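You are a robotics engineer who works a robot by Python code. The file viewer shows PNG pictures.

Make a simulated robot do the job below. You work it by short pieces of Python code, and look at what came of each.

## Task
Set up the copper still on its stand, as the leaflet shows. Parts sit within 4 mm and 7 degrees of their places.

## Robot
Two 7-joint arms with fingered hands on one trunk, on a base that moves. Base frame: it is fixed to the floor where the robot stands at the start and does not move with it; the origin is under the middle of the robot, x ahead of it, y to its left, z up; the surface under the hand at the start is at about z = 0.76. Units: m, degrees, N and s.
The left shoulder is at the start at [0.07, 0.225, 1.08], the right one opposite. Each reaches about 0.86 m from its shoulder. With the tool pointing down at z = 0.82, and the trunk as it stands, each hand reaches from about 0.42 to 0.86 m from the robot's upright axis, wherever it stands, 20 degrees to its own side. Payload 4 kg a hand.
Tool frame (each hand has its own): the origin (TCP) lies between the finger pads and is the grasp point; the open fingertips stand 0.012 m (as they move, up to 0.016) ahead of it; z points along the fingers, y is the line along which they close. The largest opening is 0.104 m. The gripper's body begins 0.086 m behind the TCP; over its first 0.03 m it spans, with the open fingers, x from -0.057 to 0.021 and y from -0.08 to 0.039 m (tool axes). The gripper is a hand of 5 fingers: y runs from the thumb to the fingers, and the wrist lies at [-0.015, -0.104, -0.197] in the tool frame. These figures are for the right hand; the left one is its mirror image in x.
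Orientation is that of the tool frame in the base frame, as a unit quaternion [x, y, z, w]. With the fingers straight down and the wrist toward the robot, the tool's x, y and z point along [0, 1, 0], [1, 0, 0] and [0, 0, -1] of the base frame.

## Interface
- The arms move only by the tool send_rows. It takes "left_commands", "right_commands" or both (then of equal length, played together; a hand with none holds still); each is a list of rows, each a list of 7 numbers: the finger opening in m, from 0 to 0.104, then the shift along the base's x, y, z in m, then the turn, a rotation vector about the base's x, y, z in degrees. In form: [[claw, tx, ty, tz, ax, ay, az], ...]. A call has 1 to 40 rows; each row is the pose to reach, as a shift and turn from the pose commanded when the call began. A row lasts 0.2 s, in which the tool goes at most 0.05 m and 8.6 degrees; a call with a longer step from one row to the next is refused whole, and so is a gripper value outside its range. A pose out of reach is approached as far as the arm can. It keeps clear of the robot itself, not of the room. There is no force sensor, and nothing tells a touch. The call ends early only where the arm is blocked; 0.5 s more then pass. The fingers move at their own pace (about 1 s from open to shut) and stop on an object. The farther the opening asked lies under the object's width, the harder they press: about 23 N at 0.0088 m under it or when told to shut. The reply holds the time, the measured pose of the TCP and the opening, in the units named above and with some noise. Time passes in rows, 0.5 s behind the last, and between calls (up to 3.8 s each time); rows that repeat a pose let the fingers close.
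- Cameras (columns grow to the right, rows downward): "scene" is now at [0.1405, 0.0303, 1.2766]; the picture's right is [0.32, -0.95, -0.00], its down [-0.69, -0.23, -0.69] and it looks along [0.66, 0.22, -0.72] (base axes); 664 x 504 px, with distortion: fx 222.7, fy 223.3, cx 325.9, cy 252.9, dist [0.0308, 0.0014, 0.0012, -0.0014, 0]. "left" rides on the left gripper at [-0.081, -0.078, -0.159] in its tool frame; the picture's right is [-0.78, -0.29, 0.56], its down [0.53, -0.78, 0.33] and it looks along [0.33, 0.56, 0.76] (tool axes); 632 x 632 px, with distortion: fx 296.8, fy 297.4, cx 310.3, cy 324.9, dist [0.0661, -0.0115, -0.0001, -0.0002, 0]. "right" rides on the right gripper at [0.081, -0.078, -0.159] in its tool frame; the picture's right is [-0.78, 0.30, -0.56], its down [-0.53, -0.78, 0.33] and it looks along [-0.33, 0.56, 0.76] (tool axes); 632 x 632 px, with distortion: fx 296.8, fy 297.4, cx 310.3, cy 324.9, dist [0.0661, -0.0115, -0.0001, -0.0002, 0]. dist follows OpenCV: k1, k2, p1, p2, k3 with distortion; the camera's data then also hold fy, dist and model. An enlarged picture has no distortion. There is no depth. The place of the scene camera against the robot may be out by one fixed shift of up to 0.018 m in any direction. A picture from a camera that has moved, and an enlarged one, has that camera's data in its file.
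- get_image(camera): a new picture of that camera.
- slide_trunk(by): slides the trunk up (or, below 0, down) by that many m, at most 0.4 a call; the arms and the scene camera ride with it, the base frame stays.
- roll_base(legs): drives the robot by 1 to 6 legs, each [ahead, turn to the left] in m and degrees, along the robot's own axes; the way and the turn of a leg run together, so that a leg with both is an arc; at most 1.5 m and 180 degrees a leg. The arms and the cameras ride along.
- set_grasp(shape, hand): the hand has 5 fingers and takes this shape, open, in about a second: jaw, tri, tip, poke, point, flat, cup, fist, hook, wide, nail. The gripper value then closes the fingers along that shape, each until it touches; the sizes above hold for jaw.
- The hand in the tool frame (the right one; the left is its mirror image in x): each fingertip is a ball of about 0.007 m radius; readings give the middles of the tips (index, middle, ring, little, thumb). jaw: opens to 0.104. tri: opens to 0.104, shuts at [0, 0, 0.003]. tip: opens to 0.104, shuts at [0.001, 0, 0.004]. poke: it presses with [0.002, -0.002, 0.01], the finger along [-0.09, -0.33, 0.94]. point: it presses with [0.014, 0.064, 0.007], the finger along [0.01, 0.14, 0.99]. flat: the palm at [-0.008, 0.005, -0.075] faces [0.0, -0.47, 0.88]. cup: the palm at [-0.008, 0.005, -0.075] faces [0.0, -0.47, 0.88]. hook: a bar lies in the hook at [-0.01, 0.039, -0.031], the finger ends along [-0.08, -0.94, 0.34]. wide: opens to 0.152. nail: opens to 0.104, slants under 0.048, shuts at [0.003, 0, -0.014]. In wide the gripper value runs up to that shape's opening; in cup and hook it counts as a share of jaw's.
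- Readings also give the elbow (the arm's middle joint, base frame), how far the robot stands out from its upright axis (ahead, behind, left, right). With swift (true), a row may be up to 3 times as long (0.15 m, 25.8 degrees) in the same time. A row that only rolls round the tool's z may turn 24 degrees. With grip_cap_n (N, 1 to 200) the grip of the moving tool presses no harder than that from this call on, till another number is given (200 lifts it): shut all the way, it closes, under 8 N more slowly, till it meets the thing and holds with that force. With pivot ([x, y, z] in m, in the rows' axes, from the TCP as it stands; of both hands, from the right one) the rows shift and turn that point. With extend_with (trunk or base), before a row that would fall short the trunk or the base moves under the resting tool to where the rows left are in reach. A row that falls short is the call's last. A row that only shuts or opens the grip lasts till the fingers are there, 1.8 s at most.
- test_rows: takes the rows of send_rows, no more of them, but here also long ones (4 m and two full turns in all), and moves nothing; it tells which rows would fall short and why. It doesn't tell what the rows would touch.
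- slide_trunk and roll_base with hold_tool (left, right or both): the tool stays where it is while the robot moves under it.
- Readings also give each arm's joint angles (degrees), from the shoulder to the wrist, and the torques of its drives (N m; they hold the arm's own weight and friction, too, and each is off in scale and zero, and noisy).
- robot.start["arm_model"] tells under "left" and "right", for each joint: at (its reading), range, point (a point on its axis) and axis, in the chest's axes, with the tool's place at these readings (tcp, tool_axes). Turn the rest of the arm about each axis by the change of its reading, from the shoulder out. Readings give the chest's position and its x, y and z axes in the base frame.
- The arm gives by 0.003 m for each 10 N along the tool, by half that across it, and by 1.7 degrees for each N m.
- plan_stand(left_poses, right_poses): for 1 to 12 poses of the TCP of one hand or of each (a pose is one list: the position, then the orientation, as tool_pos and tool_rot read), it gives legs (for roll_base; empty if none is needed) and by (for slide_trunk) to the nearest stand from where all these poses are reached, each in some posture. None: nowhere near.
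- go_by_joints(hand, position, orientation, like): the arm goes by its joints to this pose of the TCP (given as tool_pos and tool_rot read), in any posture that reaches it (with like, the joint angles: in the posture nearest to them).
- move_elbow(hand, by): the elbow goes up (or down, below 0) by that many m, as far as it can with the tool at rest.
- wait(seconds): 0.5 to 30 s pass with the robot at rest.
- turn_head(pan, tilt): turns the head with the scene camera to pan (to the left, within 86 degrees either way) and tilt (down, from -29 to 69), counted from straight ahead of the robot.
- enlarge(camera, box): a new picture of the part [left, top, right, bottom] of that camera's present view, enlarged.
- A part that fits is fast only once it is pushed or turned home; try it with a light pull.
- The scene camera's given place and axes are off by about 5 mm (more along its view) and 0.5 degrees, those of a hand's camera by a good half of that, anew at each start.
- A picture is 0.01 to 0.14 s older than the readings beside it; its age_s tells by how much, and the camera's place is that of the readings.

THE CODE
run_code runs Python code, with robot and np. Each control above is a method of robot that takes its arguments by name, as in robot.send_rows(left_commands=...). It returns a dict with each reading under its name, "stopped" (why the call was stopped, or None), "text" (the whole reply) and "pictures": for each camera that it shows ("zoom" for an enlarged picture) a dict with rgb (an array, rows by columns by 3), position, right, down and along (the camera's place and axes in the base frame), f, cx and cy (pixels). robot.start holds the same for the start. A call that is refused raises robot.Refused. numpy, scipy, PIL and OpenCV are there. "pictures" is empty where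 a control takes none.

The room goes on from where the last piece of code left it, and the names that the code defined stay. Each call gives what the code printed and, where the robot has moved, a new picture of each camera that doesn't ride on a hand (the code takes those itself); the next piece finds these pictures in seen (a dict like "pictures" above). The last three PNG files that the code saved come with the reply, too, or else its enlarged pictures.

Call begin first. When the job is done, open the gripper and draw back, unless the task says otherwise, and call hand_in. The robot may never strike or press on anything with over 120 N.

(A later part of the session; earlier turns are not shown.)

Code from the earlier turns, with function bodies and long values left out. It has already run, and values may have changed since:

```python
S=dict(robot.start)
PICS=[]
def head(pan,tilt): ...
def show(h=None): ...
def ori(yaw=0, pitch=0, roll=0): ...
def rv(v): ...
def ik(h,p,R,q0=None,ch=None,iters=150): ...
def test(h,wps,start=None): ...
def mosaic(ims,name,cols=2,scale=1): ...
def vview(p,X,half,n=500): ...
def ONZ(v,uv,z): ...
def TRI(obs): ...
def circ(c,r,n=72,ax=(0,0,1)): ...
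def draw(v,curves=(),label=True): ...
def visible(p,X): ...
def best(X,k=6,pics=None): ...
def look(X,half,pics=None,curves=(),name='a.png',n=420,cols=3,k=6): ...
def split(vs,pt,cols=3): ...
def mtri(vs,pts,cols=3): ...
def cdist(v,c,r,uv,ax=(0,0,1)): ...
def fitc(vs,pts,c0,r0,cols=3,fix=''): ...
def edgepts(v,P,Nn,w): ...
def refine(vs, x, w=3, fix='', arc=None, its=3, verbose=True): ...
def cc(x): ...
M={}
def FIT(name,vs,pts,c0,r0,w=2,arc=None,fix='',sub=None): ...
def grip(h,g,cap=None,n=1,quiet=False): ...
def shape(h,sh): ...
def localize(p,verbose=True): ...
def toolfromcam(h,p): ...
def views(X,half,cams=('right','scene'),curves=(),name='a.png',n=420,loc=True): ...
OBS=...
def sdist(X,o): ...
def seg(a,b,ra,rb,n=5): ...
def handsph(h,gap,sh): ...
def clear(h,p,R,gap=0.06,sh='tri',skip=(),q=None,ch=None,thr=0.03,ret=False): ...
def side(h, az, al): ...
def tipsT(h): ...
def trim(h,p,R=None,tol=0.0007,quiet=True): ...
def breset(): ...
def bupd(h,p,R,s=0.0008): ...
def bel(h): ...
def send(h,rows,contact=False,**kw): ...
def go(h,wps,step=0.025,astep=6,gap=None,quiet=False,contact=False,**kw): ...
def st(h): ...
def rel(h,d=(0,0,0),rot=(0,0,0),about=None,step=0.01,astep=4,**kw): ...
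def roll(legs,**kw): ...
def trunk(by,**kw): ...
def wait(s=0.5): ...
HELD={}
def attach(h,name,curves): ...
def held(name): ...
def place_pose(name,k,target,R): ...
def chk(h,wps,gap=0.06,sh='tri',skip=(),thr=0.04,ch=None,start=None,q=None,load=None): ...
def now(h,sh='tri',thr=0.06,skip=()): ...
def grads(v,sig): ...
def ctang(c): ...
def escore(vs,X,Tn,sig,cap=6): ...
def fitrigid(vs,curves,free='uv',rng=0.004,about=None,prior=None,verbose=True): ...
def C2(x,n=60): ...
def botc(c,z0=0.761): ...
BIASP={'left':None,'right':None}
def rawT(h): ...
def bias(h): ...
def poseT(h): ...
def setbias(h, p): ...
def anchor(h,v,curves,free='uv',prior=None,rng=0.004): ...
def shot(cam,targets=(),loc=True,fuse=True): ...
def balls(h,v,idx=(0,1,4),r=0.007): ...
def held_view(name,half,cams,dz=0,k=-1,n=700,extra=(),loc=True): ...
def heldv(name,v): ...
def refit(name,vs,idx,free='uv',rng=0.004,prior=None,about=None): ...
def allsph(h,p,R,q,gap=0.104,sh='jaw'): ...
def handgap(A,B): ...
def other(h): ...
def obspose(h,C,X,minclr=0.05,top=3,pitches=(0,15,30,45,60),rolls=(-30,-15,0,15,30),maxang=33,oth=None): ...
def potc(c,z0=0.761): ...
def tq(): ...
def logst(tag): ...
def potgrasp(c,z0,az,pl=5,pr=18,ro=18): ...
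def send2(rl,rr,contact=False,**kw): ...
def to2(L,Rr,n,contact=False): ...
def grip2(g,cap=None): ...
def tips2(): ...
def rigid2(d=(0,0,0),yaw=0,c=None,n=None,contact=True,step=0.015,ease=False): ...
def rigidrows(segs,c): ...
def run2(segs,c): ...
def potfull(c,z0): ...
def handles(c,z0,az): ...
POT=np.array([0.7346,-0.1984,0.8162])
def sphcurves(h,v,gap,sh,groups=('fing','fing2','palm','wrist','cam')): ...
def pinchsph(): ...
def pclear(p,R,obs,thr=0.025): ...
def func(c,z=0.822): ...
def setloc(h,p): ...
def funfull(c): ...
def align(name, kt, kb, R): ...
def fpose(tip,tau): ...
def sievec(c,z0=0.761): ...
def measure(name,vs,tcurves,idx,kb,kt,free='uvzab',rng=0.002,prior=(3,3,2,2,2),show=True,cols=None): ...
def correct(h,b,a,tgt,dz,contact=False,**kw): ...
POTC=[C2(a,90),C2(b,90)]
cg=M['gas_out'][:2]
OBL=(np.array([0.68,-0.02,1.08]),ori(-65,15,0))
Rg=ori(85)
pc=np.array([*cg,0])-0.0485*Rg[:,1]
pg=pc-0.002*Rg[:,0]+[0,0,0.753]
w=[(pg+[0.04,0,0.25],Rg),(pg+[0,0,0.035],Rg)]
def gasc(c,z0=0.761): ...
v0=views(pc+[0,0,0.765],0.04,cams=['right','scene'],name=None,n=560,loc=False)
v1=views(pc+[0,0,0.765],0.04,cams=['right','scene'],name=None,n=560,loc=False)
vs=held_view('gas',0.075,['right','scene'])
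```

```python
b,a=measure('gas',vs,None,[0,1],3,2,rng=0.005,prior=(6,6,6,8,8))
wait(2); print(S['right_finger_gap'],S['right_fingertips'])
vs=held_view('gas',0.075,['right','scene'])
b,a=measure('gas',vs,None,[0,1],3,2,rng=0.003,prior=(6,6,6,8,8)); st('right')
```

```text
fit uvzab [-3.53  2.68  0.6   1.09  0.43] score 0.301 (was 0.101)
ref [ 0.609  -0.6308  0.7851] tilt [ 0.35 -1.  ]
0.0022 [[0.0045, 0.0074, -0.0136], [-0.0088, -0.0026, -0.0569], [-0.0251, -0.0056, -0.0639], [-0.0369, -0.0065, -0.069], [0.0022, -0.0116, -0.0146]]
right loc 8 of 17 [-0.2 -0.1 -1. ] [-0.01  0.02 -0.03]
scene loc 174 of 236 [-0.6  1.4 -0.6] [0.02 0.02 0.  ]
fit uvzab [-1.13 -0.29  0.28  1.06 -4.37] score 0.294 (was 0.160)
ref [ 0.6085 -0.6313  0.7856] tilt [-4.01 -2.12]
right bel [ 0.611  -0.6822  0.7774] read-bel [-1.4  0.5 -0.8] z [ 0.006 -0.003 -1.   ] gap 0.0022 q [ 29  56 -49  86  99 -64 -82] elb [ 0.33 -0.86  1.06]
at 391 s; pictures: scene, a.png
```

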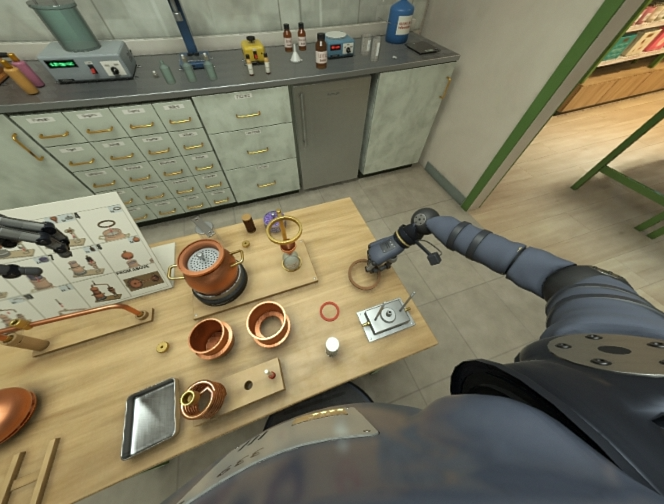

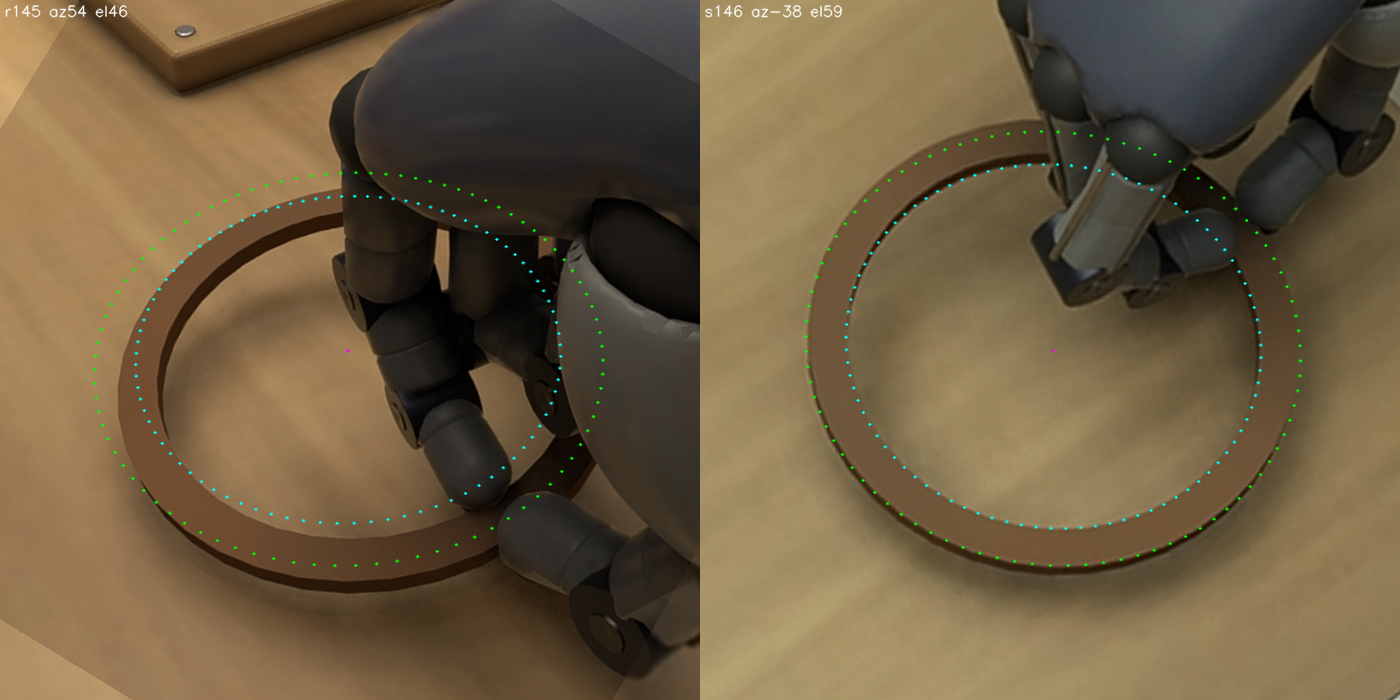

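```python
def swingfit(vs,W,idx,piv,ra=12,da=2,rc=6,prior=(2,2,2,30,30,30)):
    X=np.vstack([W[i] for i in idx]); Tn=np.vstack([ctang(W[i]) for i in idx]); L=[]
    for a in np.arange(-ra,ra+.1,da):
        for b in np.arange(-ra,ra+.1,da):
            for c in np.arange(-rc,rc+.1,2):
                Q=rv(np.radians([a,b,c])); L.append((escore(vs,(X-piv)@Q.T+piv,Tn@Q.T,3.0),a,b,c))
    L.sort(reverse=True); bestr=None
    for s,a,b,c in L[:4]:
        Q=rv(np.radians([a,b,c])); W2=[(w-piv)@Q.T+piv for w in W]
        x,F=fitrigid(vs,[W2[i] for i in idx],'uvzabc',0,about=piv,prior=list(prior),verbose=False); W3=[F(w) for w in W2]
        X3=np.vstack([W3[i] for i in idx]); sc=escore(vs,X3,np.vstack([ctang(W3[i]) for i in idx]),1.0)
        if bestr is None or sc>bestr[0]: bestr=(sc,W3,x)
    print('swing score %.3f'%bestr[0],'pivot shift',(bestr[2][:3]*1000).round(1)); return bestr[1]
def pics2vs(ids,X,half,n=700):
    out=[]
    for i in ids: v=vview(PICS[i],X,half,n); v['pic']=PICS[i]; out.append(v)
    return out
p,R=PICS[145]['tool']; piv=p+R@[0.002,-0.001,-0.0095]
G0=[(c-pg-[0,0,0.0015])@Rg for c in gasc(cg)+[np.array([[*cg,0.771]]),np.array([[*cg,0.761]])]]
for ids in [(143,144),(145,146)]:
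    v_=pics2vs(ids,[*cg,0.78],0.075); p,R=PICS[ids[0]]['tool']
    W=swingfit(v_,[c@R.T+p for c in G0],[0,1],piv); a=W[2][0]-W[3][0]; print(W[3][0],np.degrees(a[:2]/0.01))
HELD['gas']=('right',[(c-p)@R for c in W])
mosaic([draw(v,W[:2]) for v in v_],'a.png',2)
```

```text
swing score 0.537 pivot shift [-0.2  0.3 -1.4]
[ 0.6117 -0.6331  0.7813] [-2.669   1.4887]
swing score 0.530 pivot shift [ 1.3 -0.2 -2.5]
[ 0.6113 -0.6337  0.7815] [-7.4325  0.0674]
at 391 s; pictures: a.png
```

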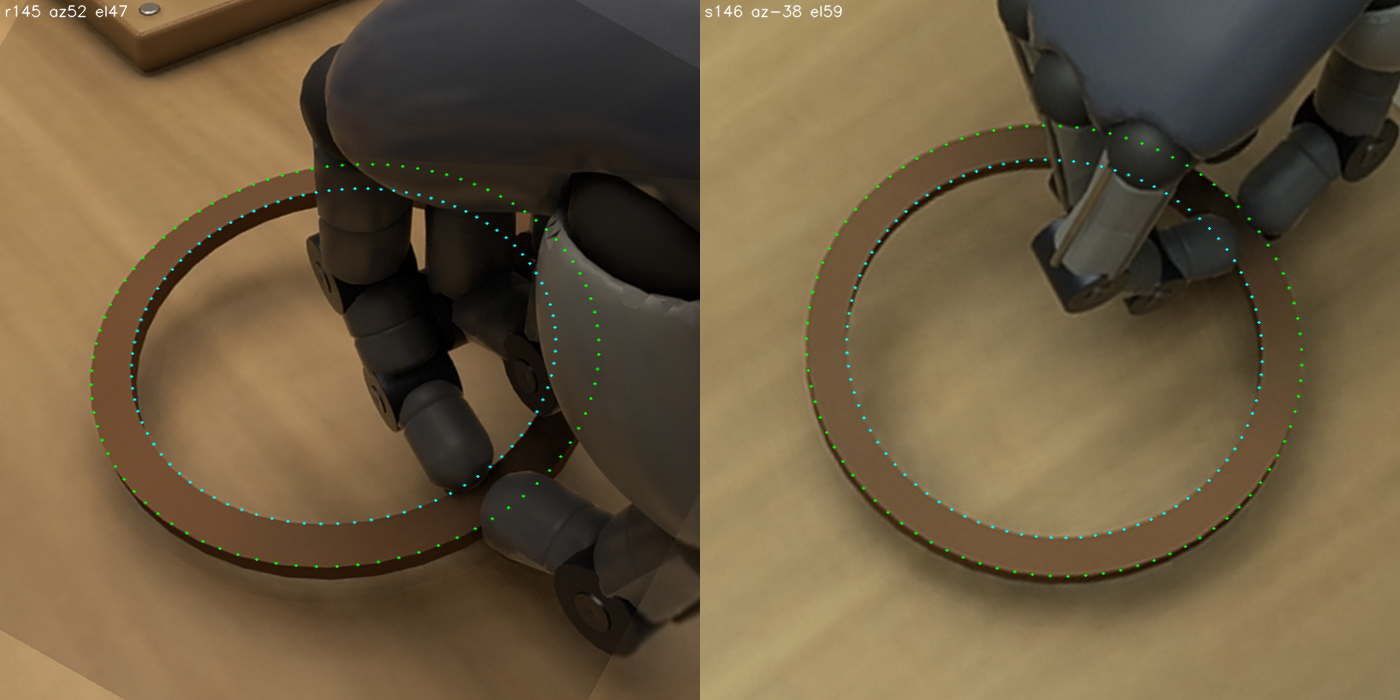

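```python
def gasfit(cams=('right','scene'),extra=(),tc=None,n=700,half=0.075):
    vs=views(held('gas')[3][0],half,cams=cams,name=None,n=n)
    if tc is not None:
        for v in vs: anchor('right' if v['cam']=='right' else 'none',v,tc,rng=0.002,prior=[2,2])
    p,R=vs[0]['pic']['tool']; piv=p+R@[0.002,-0.001,-0.008]
    W=swingfit(vs,[c@R.T+p for c in HELD['gas'][1]],[0,1],piv,ra=10,da=2,rc=4); a=(W[2][0]-W[3][0])/0.01
    HELD['gas']=('right',[(c-p)@R for c in W]); print(S['clock'],'centre',W[3][0],'tilt',np.degrees(a[:2]).round(1),'in tool',((W[3][0]-p)@R*1000).round(1),np.degrees(a@R)[:2].round(1),S['right_finger_gap'])
    mosaic([draw(v,W[:2]+list(extra)) for v in vs],'a.png',len(vs)); return W[3][0],a,vs
wait(2); b,a,vs=gasfit()
wait(2); b,a,vs=gasfit()
```

```text
right loc 15 of 22 [ 0.  -0.3 -1. ] [-0.    0.01 -0.02]
scene loc 160 of 225 [-0.7  1.1 -0.6] [0.02 0.01 0.  ]
swing score 0.523 pivot shift [-0.6 -0.2  0.1]
393.2 centre [ 0.6088 -0.6342  0.7806] tilt [-8.8 -0.2] in tool [ 6.3 47.9 -4.3] [ 8.4 -1. ] 0.0025
right loc 11 of 16 [ 0.2 -0.1 -0.8] [-0.    0.01 -0.03]
scene loc 174 of 237 [-0.6  1.3 -0.5] [0.02 0.02 0.  ]
swing score 0.520 pivot shift [ 0.6  0.2 -0.3]
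395.2 centre [ 0.611  -0.6339  0.7794] tilt [-9.3  1.2] in tool [ 4.2 48.2 -3. ] [8.9 0.3] 0.0023
at 395 s; pictures: scene, a.png
```

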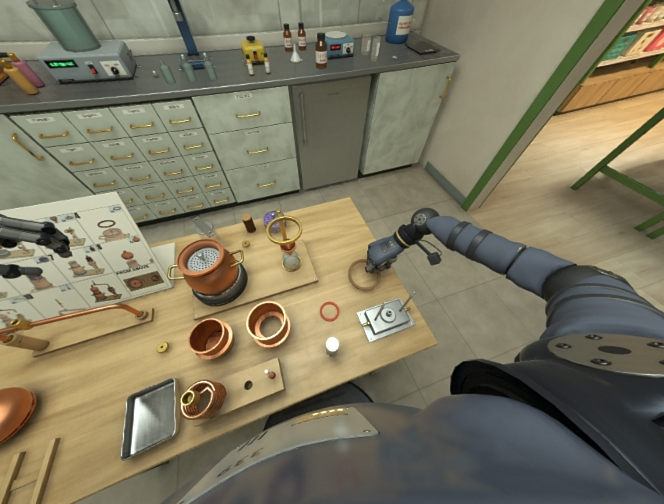

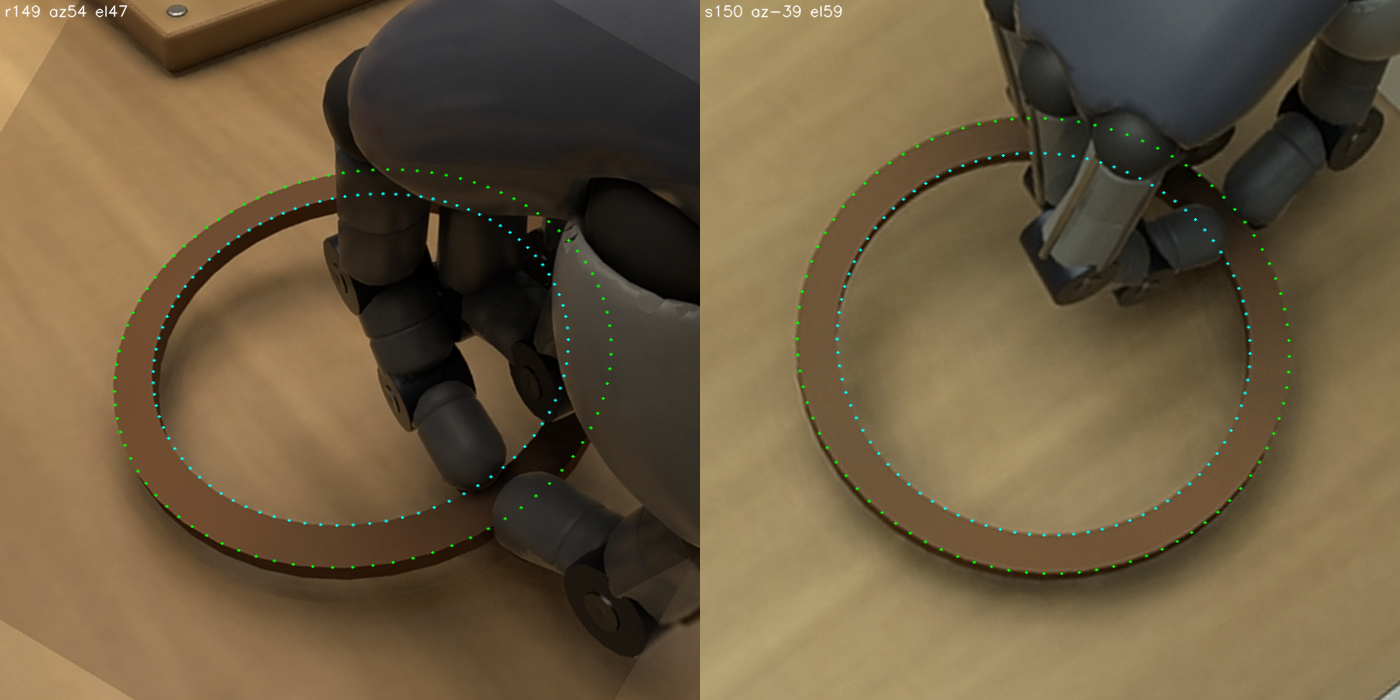

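```python
import inspect
show()
print(OBS.keys())
print(M.keys())
```

```text
left T [ 0.6808 -0.0214  1.0801] z [ 0.111 -0.236 -0.966] y [ 0.409 -0.875  0.26 ] gap 0.034 q [36.0, 86.6, -31.3, 100.1, 130.3, -62.6, -57.9] elb [0.327 0.19  1.217]
right T [ 0.6079 -0.682   0.7754] z [ 0.006 -0.001 -1.   ] y [ 0.085  0.996 -0.001] gap 0.0023 q [28.8, 56.3, -48.7, 85.5, 99.0, -64.2, -81.9] elb [ 0.325 -0.859  1.065]
base T [ 0.1851 -0.3525] -4.1 chest z 1.2308 clock 395.2
dict_keys(['table', 'board', 'heater', 'ring', 'post', 'pot', 'col', 'cup', 'coil', 'coils', 'th', 'block', 'dome', 'pipe', 'basket', 'tray', 'wfilter', 'fbase', 'rods', 'bfilter', 'glass', 'rest', 'bottle', 'leaf0', 'leaf1', 'leaf2', 'leaf3', 'leaf4', 'poth', 'thc', 'fun', 'knob'])
dict_keys(['pot_out', 'pot_in', 'pot_ledge', 'ring_in', 'ring_out', 'bring_in', 'heat_in', 'heat_plate', 'scrFL', 'scrBL', 'scrFR', 'scrBR', 'posttop', 'bot_top', 'bot_in', 'sieve', 'sieve_top', 'dome_top', 'col_out', 'col_in', 'col_fl', 'col_ledge', 'cup_out', 'cup_in', 'cup_fl', 'cup_hole', 'coil_top', 'fun_out', 'fun_in', 'fun_hole', 'th_top', 'blk', 'blk2', 'gas_in', 'gas_out', 'bask_top', 'bask', 'sock', 'holdL', 'holdR', 'hand1a', 'hand1b', 'hand2a', 'bring_out', 'bot_now', 'heat_out'])
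at 395 s; pictures: none, as the robot has not moved
```

```python
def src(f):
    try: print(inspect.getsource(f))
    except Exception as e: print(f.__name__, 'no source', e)
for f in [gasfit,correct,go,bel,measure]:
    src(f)
print(OBS)
print({k:(np.round(v,4).tolist() if not isinstance(v,dict) else v) for k,v in M.items()})
```

```text
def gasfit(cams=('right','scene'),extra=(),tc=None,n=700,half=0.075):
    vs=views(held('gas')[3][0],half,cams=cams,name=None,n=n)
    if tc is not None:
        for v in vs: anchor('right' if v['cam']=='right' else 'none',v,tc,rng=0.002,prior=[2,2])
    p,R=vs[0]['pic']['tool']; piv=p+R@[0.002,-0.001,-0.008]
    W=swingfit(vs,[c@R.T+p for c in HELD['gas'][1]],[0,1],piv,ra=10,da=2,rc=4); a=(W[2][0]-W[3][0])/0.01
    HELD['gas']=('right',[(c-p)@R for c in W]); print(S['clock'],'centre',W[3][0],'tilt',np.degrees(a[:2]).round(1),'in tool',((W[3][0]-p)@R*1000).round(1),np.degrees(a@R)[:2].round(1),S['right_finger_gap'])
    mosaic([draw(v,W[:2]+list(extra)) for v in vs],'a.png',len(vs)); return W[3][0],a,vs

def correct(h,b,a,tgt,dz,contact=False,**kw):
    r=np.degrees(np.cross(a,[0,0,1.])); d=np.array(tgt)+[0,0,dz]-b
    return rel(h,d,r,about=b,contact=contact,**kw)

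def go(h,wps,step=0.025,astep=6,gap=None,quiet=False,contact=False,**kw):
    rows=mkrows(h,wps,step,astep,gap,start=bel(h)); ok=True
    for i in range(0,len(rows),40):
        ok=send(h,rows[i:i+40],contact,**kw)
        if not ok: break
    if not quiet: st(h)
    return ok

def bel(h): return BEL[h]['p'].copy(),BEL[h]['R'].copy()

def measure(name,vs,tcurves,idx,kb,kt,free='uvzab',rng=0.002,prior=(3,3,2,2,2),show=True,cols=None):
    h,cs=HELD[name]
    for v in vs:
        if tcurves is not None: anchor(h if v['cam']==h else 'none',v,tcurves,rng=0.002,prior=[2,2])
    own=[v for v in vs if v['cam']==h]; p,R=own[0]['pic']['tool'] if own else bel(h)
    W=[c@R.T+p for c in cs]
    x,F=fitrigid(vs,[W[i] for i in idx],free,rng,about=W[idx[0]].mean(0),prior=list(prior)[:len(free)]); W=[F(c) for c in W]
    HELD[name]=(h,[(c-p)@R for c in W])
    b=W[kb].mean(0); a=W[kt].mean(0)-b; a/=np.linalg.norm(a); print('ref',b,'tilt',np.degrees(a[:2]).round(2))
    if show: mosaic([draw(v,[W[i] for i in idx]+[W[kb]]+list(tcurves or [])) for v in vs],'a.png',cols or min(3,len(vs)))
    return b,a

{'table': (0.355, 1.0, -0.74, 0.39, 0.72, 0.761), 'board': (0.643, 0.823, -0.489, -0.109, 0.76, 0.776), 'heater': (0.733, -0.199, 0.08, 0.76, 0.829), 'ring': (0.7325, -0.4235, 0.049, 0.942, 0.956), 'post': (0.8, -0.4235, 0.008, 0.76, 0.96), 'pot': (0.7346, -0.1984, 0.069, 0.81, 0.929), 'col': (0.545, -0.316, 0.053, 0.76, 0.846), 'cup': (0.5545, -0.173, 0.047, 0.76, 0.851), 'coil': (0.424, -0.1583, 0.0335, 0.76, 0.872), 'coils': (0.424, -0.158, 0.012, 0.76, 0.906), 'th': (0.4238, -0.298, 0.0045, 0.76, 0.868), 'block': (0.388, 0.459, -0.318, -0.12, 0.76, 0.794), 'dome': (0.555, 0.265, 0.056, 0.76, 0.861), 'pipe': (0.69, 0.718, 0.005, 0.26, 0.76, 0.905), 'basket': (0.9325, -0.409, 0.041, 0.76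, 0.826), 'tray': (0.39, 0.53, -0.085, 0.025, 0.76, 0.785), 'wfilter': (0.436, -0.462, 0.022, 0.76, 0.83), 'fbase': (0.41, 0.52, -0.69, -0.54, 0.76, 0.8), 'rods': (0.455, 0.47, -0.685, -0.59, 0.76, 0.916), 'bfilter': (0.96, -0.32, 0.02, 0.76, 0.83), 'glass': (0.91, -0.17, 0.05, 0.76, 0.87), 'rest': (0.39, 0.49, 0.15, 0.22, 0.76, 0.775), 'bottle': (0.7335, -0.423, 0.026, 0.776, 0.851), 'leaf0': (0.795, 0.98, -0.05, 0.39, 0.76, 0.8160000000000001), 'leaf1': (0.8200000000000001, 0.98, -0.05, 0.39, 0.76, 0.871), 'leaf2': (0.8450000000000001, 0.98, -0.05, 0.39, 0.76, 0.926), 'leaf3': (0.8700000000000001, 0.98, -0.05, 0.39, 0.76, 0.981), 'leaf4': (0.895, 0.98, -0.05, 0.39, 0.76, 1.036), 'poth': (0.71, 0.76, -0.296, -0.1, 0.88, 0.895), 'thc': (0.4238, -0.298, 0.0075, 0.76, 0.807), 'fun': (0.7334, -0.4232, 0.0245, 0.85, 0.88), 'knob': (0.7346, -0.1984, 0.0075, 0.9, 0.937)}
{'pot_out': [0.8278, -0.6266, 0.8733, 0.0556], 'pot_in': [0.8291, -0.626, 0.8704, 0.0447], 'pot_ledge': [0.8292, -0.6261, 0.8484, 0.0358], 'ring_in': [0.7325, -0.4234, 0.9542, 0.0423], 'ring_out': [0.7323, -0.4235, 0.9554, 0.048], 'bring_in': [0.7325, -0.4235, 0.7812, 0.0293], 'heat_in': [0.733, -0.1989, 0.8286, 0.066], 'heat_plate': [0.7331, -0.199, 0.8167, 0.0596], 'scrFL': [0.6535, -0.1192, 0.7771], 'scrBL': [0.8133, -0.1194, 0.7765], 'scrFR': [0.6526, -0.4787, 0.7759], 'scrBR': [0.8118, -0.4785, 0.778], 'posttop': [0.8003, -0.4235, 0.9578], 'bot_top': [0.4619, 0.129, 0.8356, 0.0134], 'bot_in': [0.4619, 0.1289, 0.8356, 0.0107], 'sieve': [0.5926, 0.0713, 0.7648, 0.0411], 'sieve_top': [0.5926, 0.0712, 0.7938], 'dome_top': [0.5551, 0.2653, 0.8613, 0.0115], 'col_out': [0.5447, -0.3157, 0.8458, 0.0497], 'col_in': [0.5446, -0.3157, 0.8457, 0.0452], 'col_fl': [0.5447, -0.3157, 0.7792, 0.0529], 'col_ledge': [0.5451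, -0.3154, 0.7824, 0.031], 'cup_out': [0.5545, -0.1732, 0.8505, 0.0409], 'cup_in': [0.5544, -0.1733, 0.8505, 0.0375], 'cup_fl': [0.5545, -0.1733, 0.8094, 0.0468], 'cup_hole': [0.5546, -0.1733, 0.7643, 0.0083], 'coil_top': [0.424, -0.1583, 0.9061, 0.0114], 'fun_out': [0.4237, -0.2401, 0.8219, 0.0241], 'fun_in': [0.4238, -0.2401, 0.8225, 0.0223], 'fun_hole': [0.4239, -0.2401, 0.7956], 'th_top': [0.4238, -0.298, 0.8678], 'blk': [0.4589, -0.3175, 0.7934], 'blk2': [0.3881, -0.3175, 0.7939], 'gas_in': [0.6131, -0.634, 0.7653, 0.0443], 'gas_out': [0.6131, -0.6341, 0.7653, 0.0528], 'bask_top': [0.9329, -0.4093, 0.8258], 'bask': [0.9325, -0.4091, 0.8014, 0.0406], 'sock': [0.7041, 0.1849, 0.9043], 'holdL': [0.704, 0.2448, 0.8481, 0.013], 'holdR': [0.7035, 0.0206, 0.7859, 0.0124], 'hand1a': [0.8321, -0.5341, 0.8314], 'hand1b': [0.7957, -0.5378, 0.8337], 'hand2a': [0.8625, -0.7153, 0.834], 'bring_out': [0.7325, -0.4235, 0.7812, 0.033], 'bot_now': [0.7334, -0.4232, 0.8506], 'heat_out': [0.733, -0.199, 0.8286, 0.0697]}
at 395 s; pictures: none, as the robot has not moved
```

```python
b,a,vs=gasfit(('right',))
from PIL import Image
Image.fromarray(robot.get_image(camera='scene')['pictures']['scene']['rgb']).resize((1328,1008)).save('b.png')
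```

```text
right loc 11 of 15 [-0.2 -0.1 -0.1] [ 0.01 -0.   -0.02]
swing score 0.526 pivot shift [ 0.4  0.1 -0.2]
395.2 centre [ 0.6105 -0.6337  0.7797] tilt [-8.7  1.1] in tool [ 4.4 48.3 -2.7] [8.4 0.3] 0.0023
at 395 s; pictures: a.png, b.png
```

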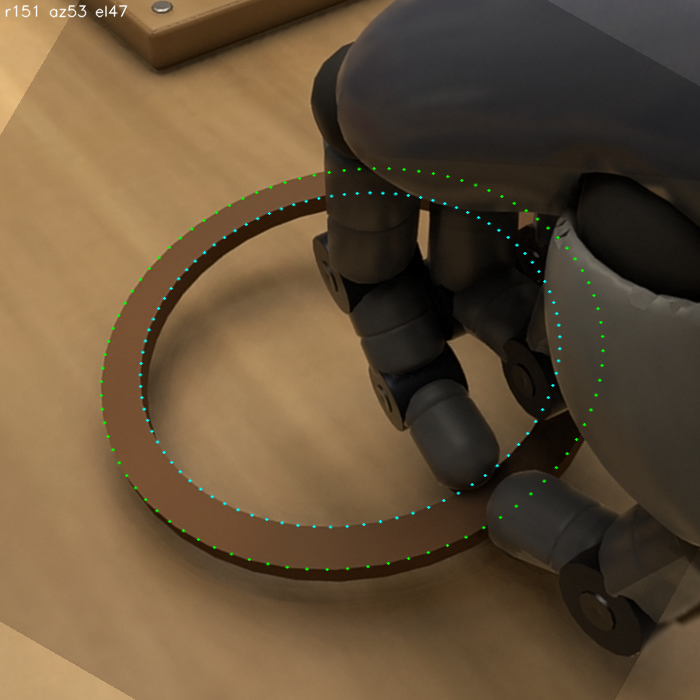

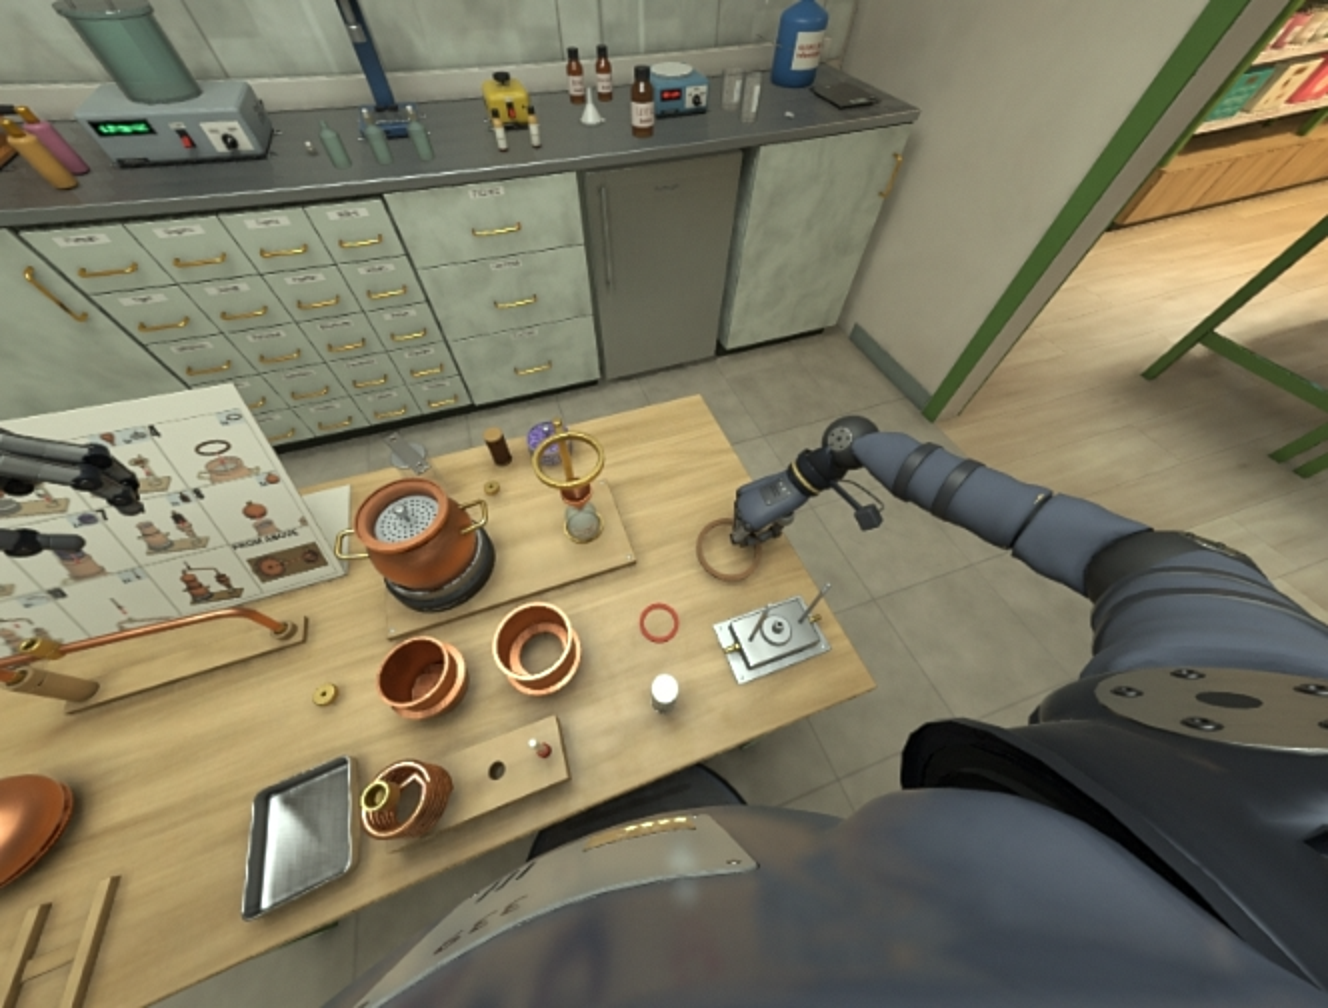

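```python
print(POT, S['right_fingertips'])
GT=np.array([0.7346,-0.1984,0.9256])
for yaw in [45,60,75,90]:
    Rg=align('gas',2,3,ori(yaw)); pg=place_pose('gas',3,GT+[0,0,0.004],Rg)
    print(yaw,pg); clear('right',pg,Rg,0.01,'nail',skip=('pot',),thr=0.05)
p,R=bel('right')
Rg=align('gas',2,3,ori(70)); pg=place_pose('gas',3,GT+[0,0,0.04],Rg)
wps=[(p+[0,0,0.06],R),((0.62,-0.66,0.99),R),((0.64,-0.45,1.01),ori(78)),(pg+[0,0,0.03],Rg),(pg,Rg)]
chk('right',wps,0.01,'nail',load='gas',thr=0.05); test('right',wps)
print(handgap(allsph('right',pg,Rg,ik('right',pg,Rg)[0]),allsph('left',*bel('left'),S['left_joint angles'])))
```

```text
[ 0.7346 -0.1984  0.8162] [[0.0038, 0.0075, -0.014], [-0.0093, -0.0024, -0.0537], [-0.0252, -0.0059, -0.0611], [-0.0357, -0.0063, -0.067], [0.0022, -0.0116, -0.0146]]
45 [ 0.7032 -0.2354  0.926 ]
ik err 0.0000 0.0 [ 63.   6. -76.  85.  53. -60.  29.] elb [ 0.53 -0.62  1.09] [(13, 'knob', 'fing'), (23, 'poth', 'fing')]
60 [ 0.7139 -0.2422  0.926 ]
ik err 0.0000 0.0 [ 65.   6. -74.  77.  69. -59.   3.] elb [ 0.54 -0.62  1.09] [(13, 'knob', 'fing'), (20, 'poth', 'fing')]
75 [ 0.7259 -0.2461  0.926 ]
ik err 0.0000 0.0 [ 66.   2. -72.  65.  83. -63. -23.] elb [ 0.54 -0.6   1.1 ] [(13, 'knob', 'fing'), (20, 'poth', 'fing')]
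90 [ 0.7386 -0.2467  0.926 ]
ik err 0.0000 0.0 [ 69.  -5. -70.  48.  93. -71. -48.] elb [ 0.55 -0.56  1.12] [(13, 'knob', 'fing'), (20, 'poth', 'fing')]
rows 27 ik err 0.0000 q [ 71.   4. -74.  72.  82. -62. -11.] [(22, 'pot', 'fing', 26), (25, 'table', 'fing', 0), (29, 'knob', 'LOAD', 26), (30, 'knob', 'fing', 26), (35, 'table', 'LOAD', 0), (37, 'pot', 'LOAD', 26), (38, 'fbase', 'LOAD', 0), (44, 'ring', 'fing', 19)]
0.13867202577221432
at 395 s; pictures: scene
```

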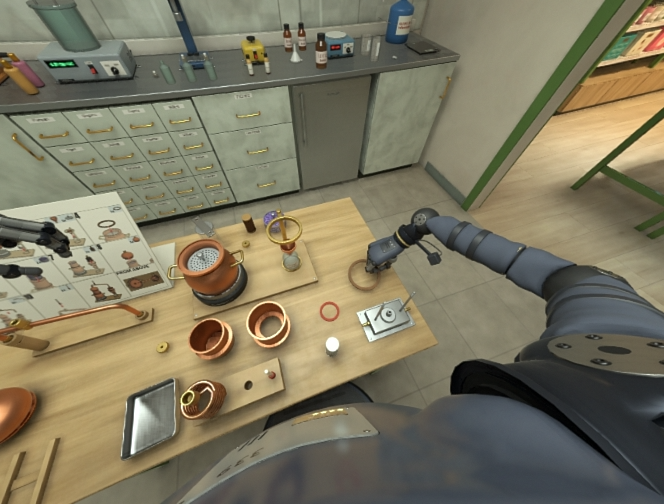

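```python
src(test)
p,R=bel('right')
Ra=align('gas',2,3,ori(80))
ok=go('right',[(p+[0,0,0.04],R)],step=0.01) and go('right',[((0.615,-0.67,0.90),Ra),((0.62,-0.65,0.99),Ra)],step=0.02,astep=3)
b,a,vs=gasfit(('right',))
```

```text
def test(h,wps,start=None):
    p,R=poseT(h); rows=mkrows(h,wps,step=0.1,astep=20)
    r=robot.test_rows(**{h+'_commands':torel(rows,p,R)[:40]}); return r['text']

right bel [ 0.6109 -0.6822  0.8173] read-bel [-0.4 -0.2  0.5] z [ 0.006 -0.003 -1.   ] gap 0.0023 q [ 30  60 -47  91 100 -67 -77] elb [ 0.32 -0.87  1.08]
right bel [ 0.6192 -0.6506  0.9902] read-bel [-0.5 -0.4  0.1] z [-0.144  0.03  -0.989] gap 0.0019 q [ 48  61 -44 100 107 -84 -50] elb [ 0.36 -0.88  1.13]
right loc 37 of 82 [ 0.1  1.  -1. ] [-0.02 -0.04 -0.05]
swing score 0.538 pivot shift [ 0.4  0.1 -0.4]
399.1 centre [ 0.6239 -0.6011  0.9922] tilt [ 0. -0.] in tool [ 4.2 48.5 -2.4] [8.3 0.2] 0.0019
at 399 s; pictures: scene, a.png
```

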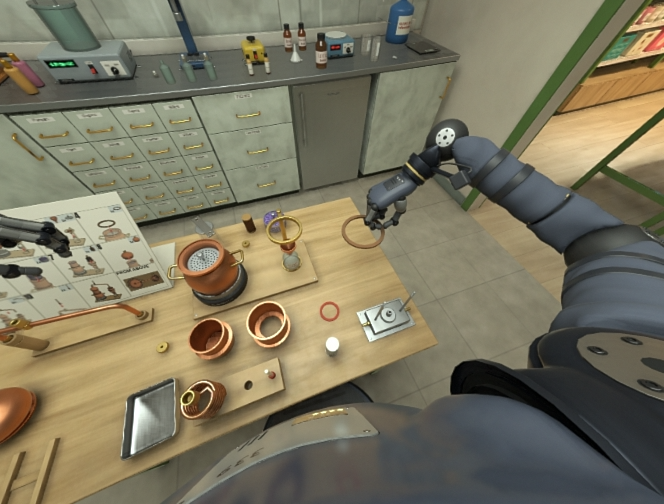

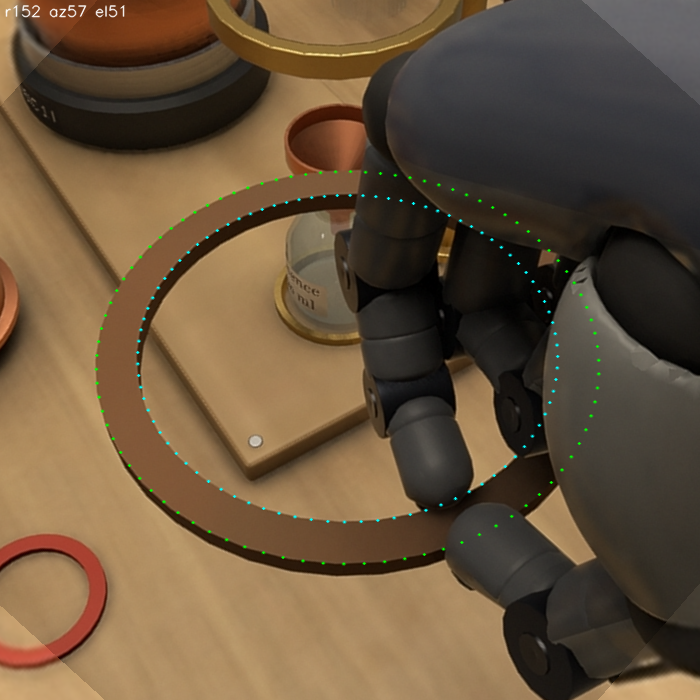

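```python
Rg=align('gas',2,3,ori(70)); pg=place_pose('gas',3,GT+[0,0,0.025],Rg)
wps=[((0.64,-0.45,1.01),align('gas',2,3,ori(75))),(pg+[-0.01,-0.02,0.045],Rg),(pg,Rg)]
print(test('right',wps)[:200])
ok=go('right',wps[:2],step=0.02,astep=3) and go('right',wps[2:],step=0.01)
vs=views(GT+[0,0,0.01],0.08,cams=('right','left','scene'),curves=list(POTC[:1])+held('gas')[:2],n=640)
```

```text
every row is in reach
right fingertips at the last pose, as now bent (base frame): [[0.759, 0.03, 0.96], [0.778, 0.02, 0.998], [0.795, 0.017, 1.002], [0.807, 0.016, 1.007], [0.762, 0.011, 0.961]]
right bel [ 0.7117 -0.2648  0.9927] read-bel [0.1 0.2 0.2] z [-0.136  0.055 -0.989] gap 0.0019 q [ 66   6 -62  78  75 -72  -9] elb [ 0.54 -0.62  1.1 ]
right bel [ 0.7211 -0.2459  0.9466] read-bel [-0.6 -0.9 -1.1] z [-0.136  0.054 -0.989] gap 0.0019 q [ 63   2 -65  71  73 -67 -14] elb [ 0.54 -0.61  1.09]
right loc 130 of 213 [ 0.7 -0.1  0.2] [-0.08  0.06 -0.07]
left loc 102 of 150 [-0.6  0.8  0.1] [-0.01  0.03  0.05]
scene loc 157 of 220 [-0.7  0.9 -0.3] [ 0.01  0.01 -0.  ]
at 406 s; pictures: scene, a.png
```

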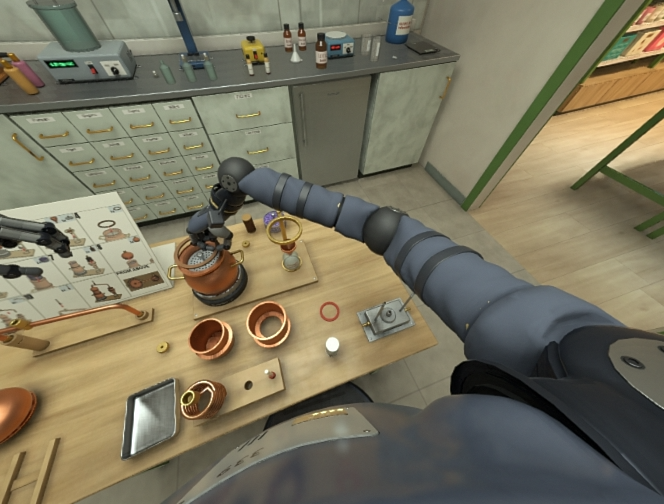

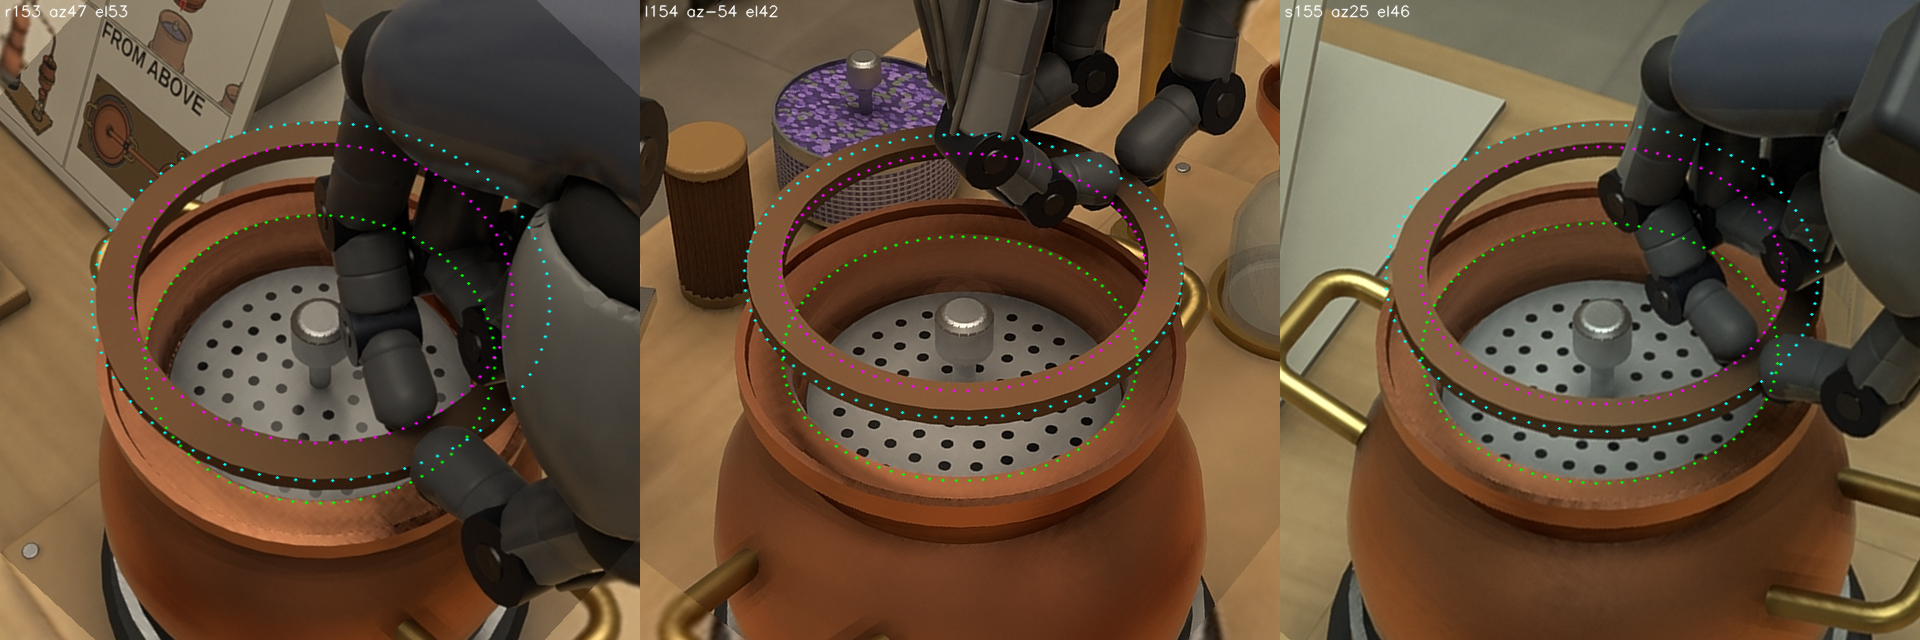

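```python
b,a=measure('gas',vs,POTC[:1],[0,1],3,2,free='uvzab')
print(b-GT)
correct('right',b,a,GT,0.010)
vs=views(GT+[0,0,0.005],0.07,cams=('right','left','scene'),name=None,n=640)
b,a=measure('gas',vs,POTC[:1],[0,1],3,2,free='uvzab'); print(b-GT)
```

```text
fit uv [0.15 0.41] score 0.377 (was 0.320)
bias [ 0.8 -0.3  0.8] [1.5 0.1 1.2]
fit uv [ 0.53 -1.  ] score 0.507 (was 0.169)
fit uv [ 1.04 -0.01] score 0.490 (was 0.260)
fit uvzab [-0.44 -0.34  0.93 -0.82 -0.33] score 0.566 (was 0.478)
ref [ 0.7346 -0.2003  0.9506] tilt [-0.12  0.8 ]
[-0.     -0.0019  0.025 ]
right bel [ 0.722  -0.2446  0.9311] read-bel [1.  0.6 0.7] z [-0.137  0.066 -0.988] gap 0.0019 q [ 62   2 -65  70  73 -65 -16] elb [ 0.53 -0.6   1.08]
right loc 111 of 186 [ 0.3  0.1 -0.7] [ 0.05  0.01 -0.01]
left loc 108 of 148 [-0.5  0.3  0.2] [-0.02  0.02  0.06]
scene loc 177 of 236 [-0.7  1.1 -0.4] [ 0.02  0.01 -0.  ]
fit uv [-1.83  1.46] score 0.240 (was 0.151)
bias [ 1.7 -1.6  0.2] [ 2.6 -1.9 -0.3]
fit uv [ 0.47 -1.06] score 0.397 (was 0.217)
fit uv [0.11 2.17] score 0.326 (was 0.208)
fit uvzab [-1.42  0.53 -0.43 -0.28 -0.24] score 0.374 (was 0.306)
ref [ 0.7353 -0.1989  0.9348] tilt [-0.59  0.25]
[ 0.0007 -0.0005  0.0092]
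at 406 s; pictures: scene, a.png
```

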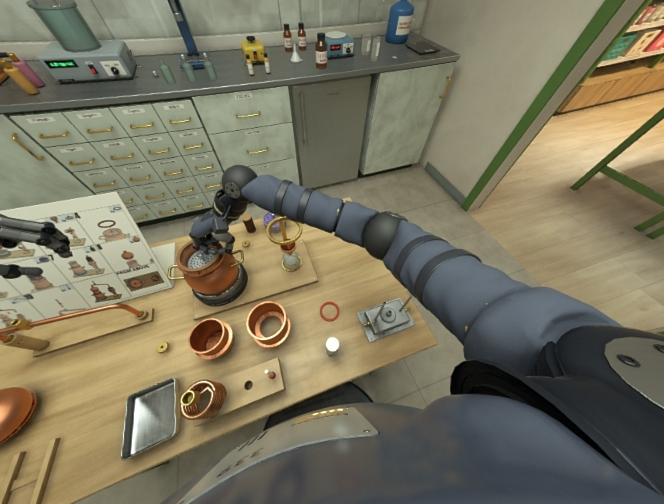

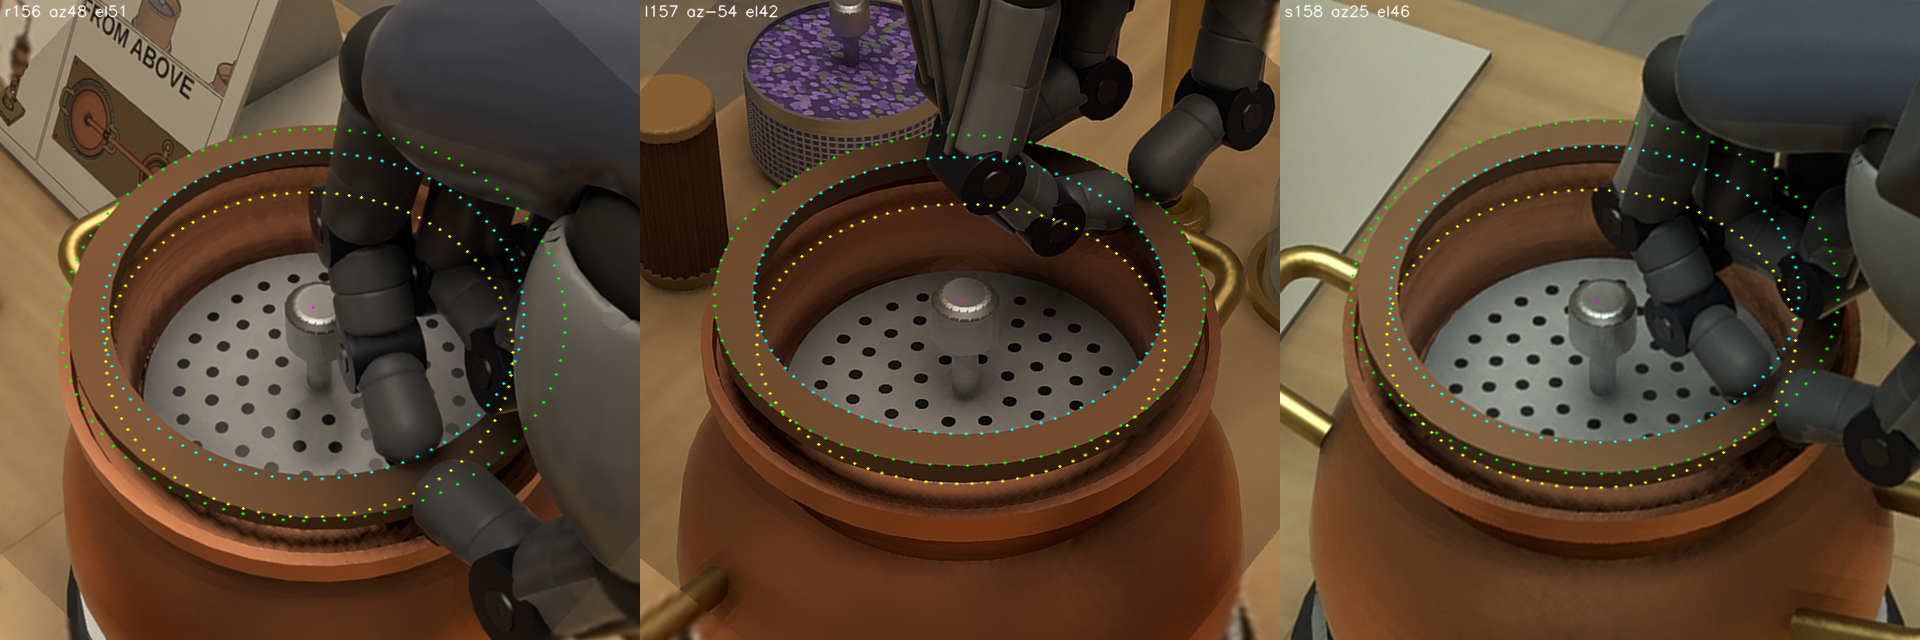

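```python
BIASP['right']=None
rel('right',(0,0,-0.007),step=0.003,contact=True)
vs=views(GT+[0,0,0.002],0.07,cams=('right','left','scene'),n=640)
print(S['right_joint torques'] if 'right_joint torques' in S else [k for k in S])
```

```text
right bel [ 0.7243 -0.2458  0.9235] read-bel [-2.5  1.1  0.3] z [-0.135  0.068 -0.988] gap 0.0019 q [ 61   2 -66  69  73 -64 -16] elb [ 0.53 -0.6   1.08]
right loc 109 of 184 [-1.2  0.8 -0. ] [ 0.01 -0.04 -0.04]
left loc 109 of 148 [-0.3  0.3  0.5] [0.   0.04 0.04]
scene loc 175 of 233 [-0.6  1.2 -0.4] [ 0.01  0.01 -0.  ]
[17.89, -3.1, 6.19, 6.08, 0.15, 0.59, -0.19]
at 407 s; pictures: scene, a.png
```

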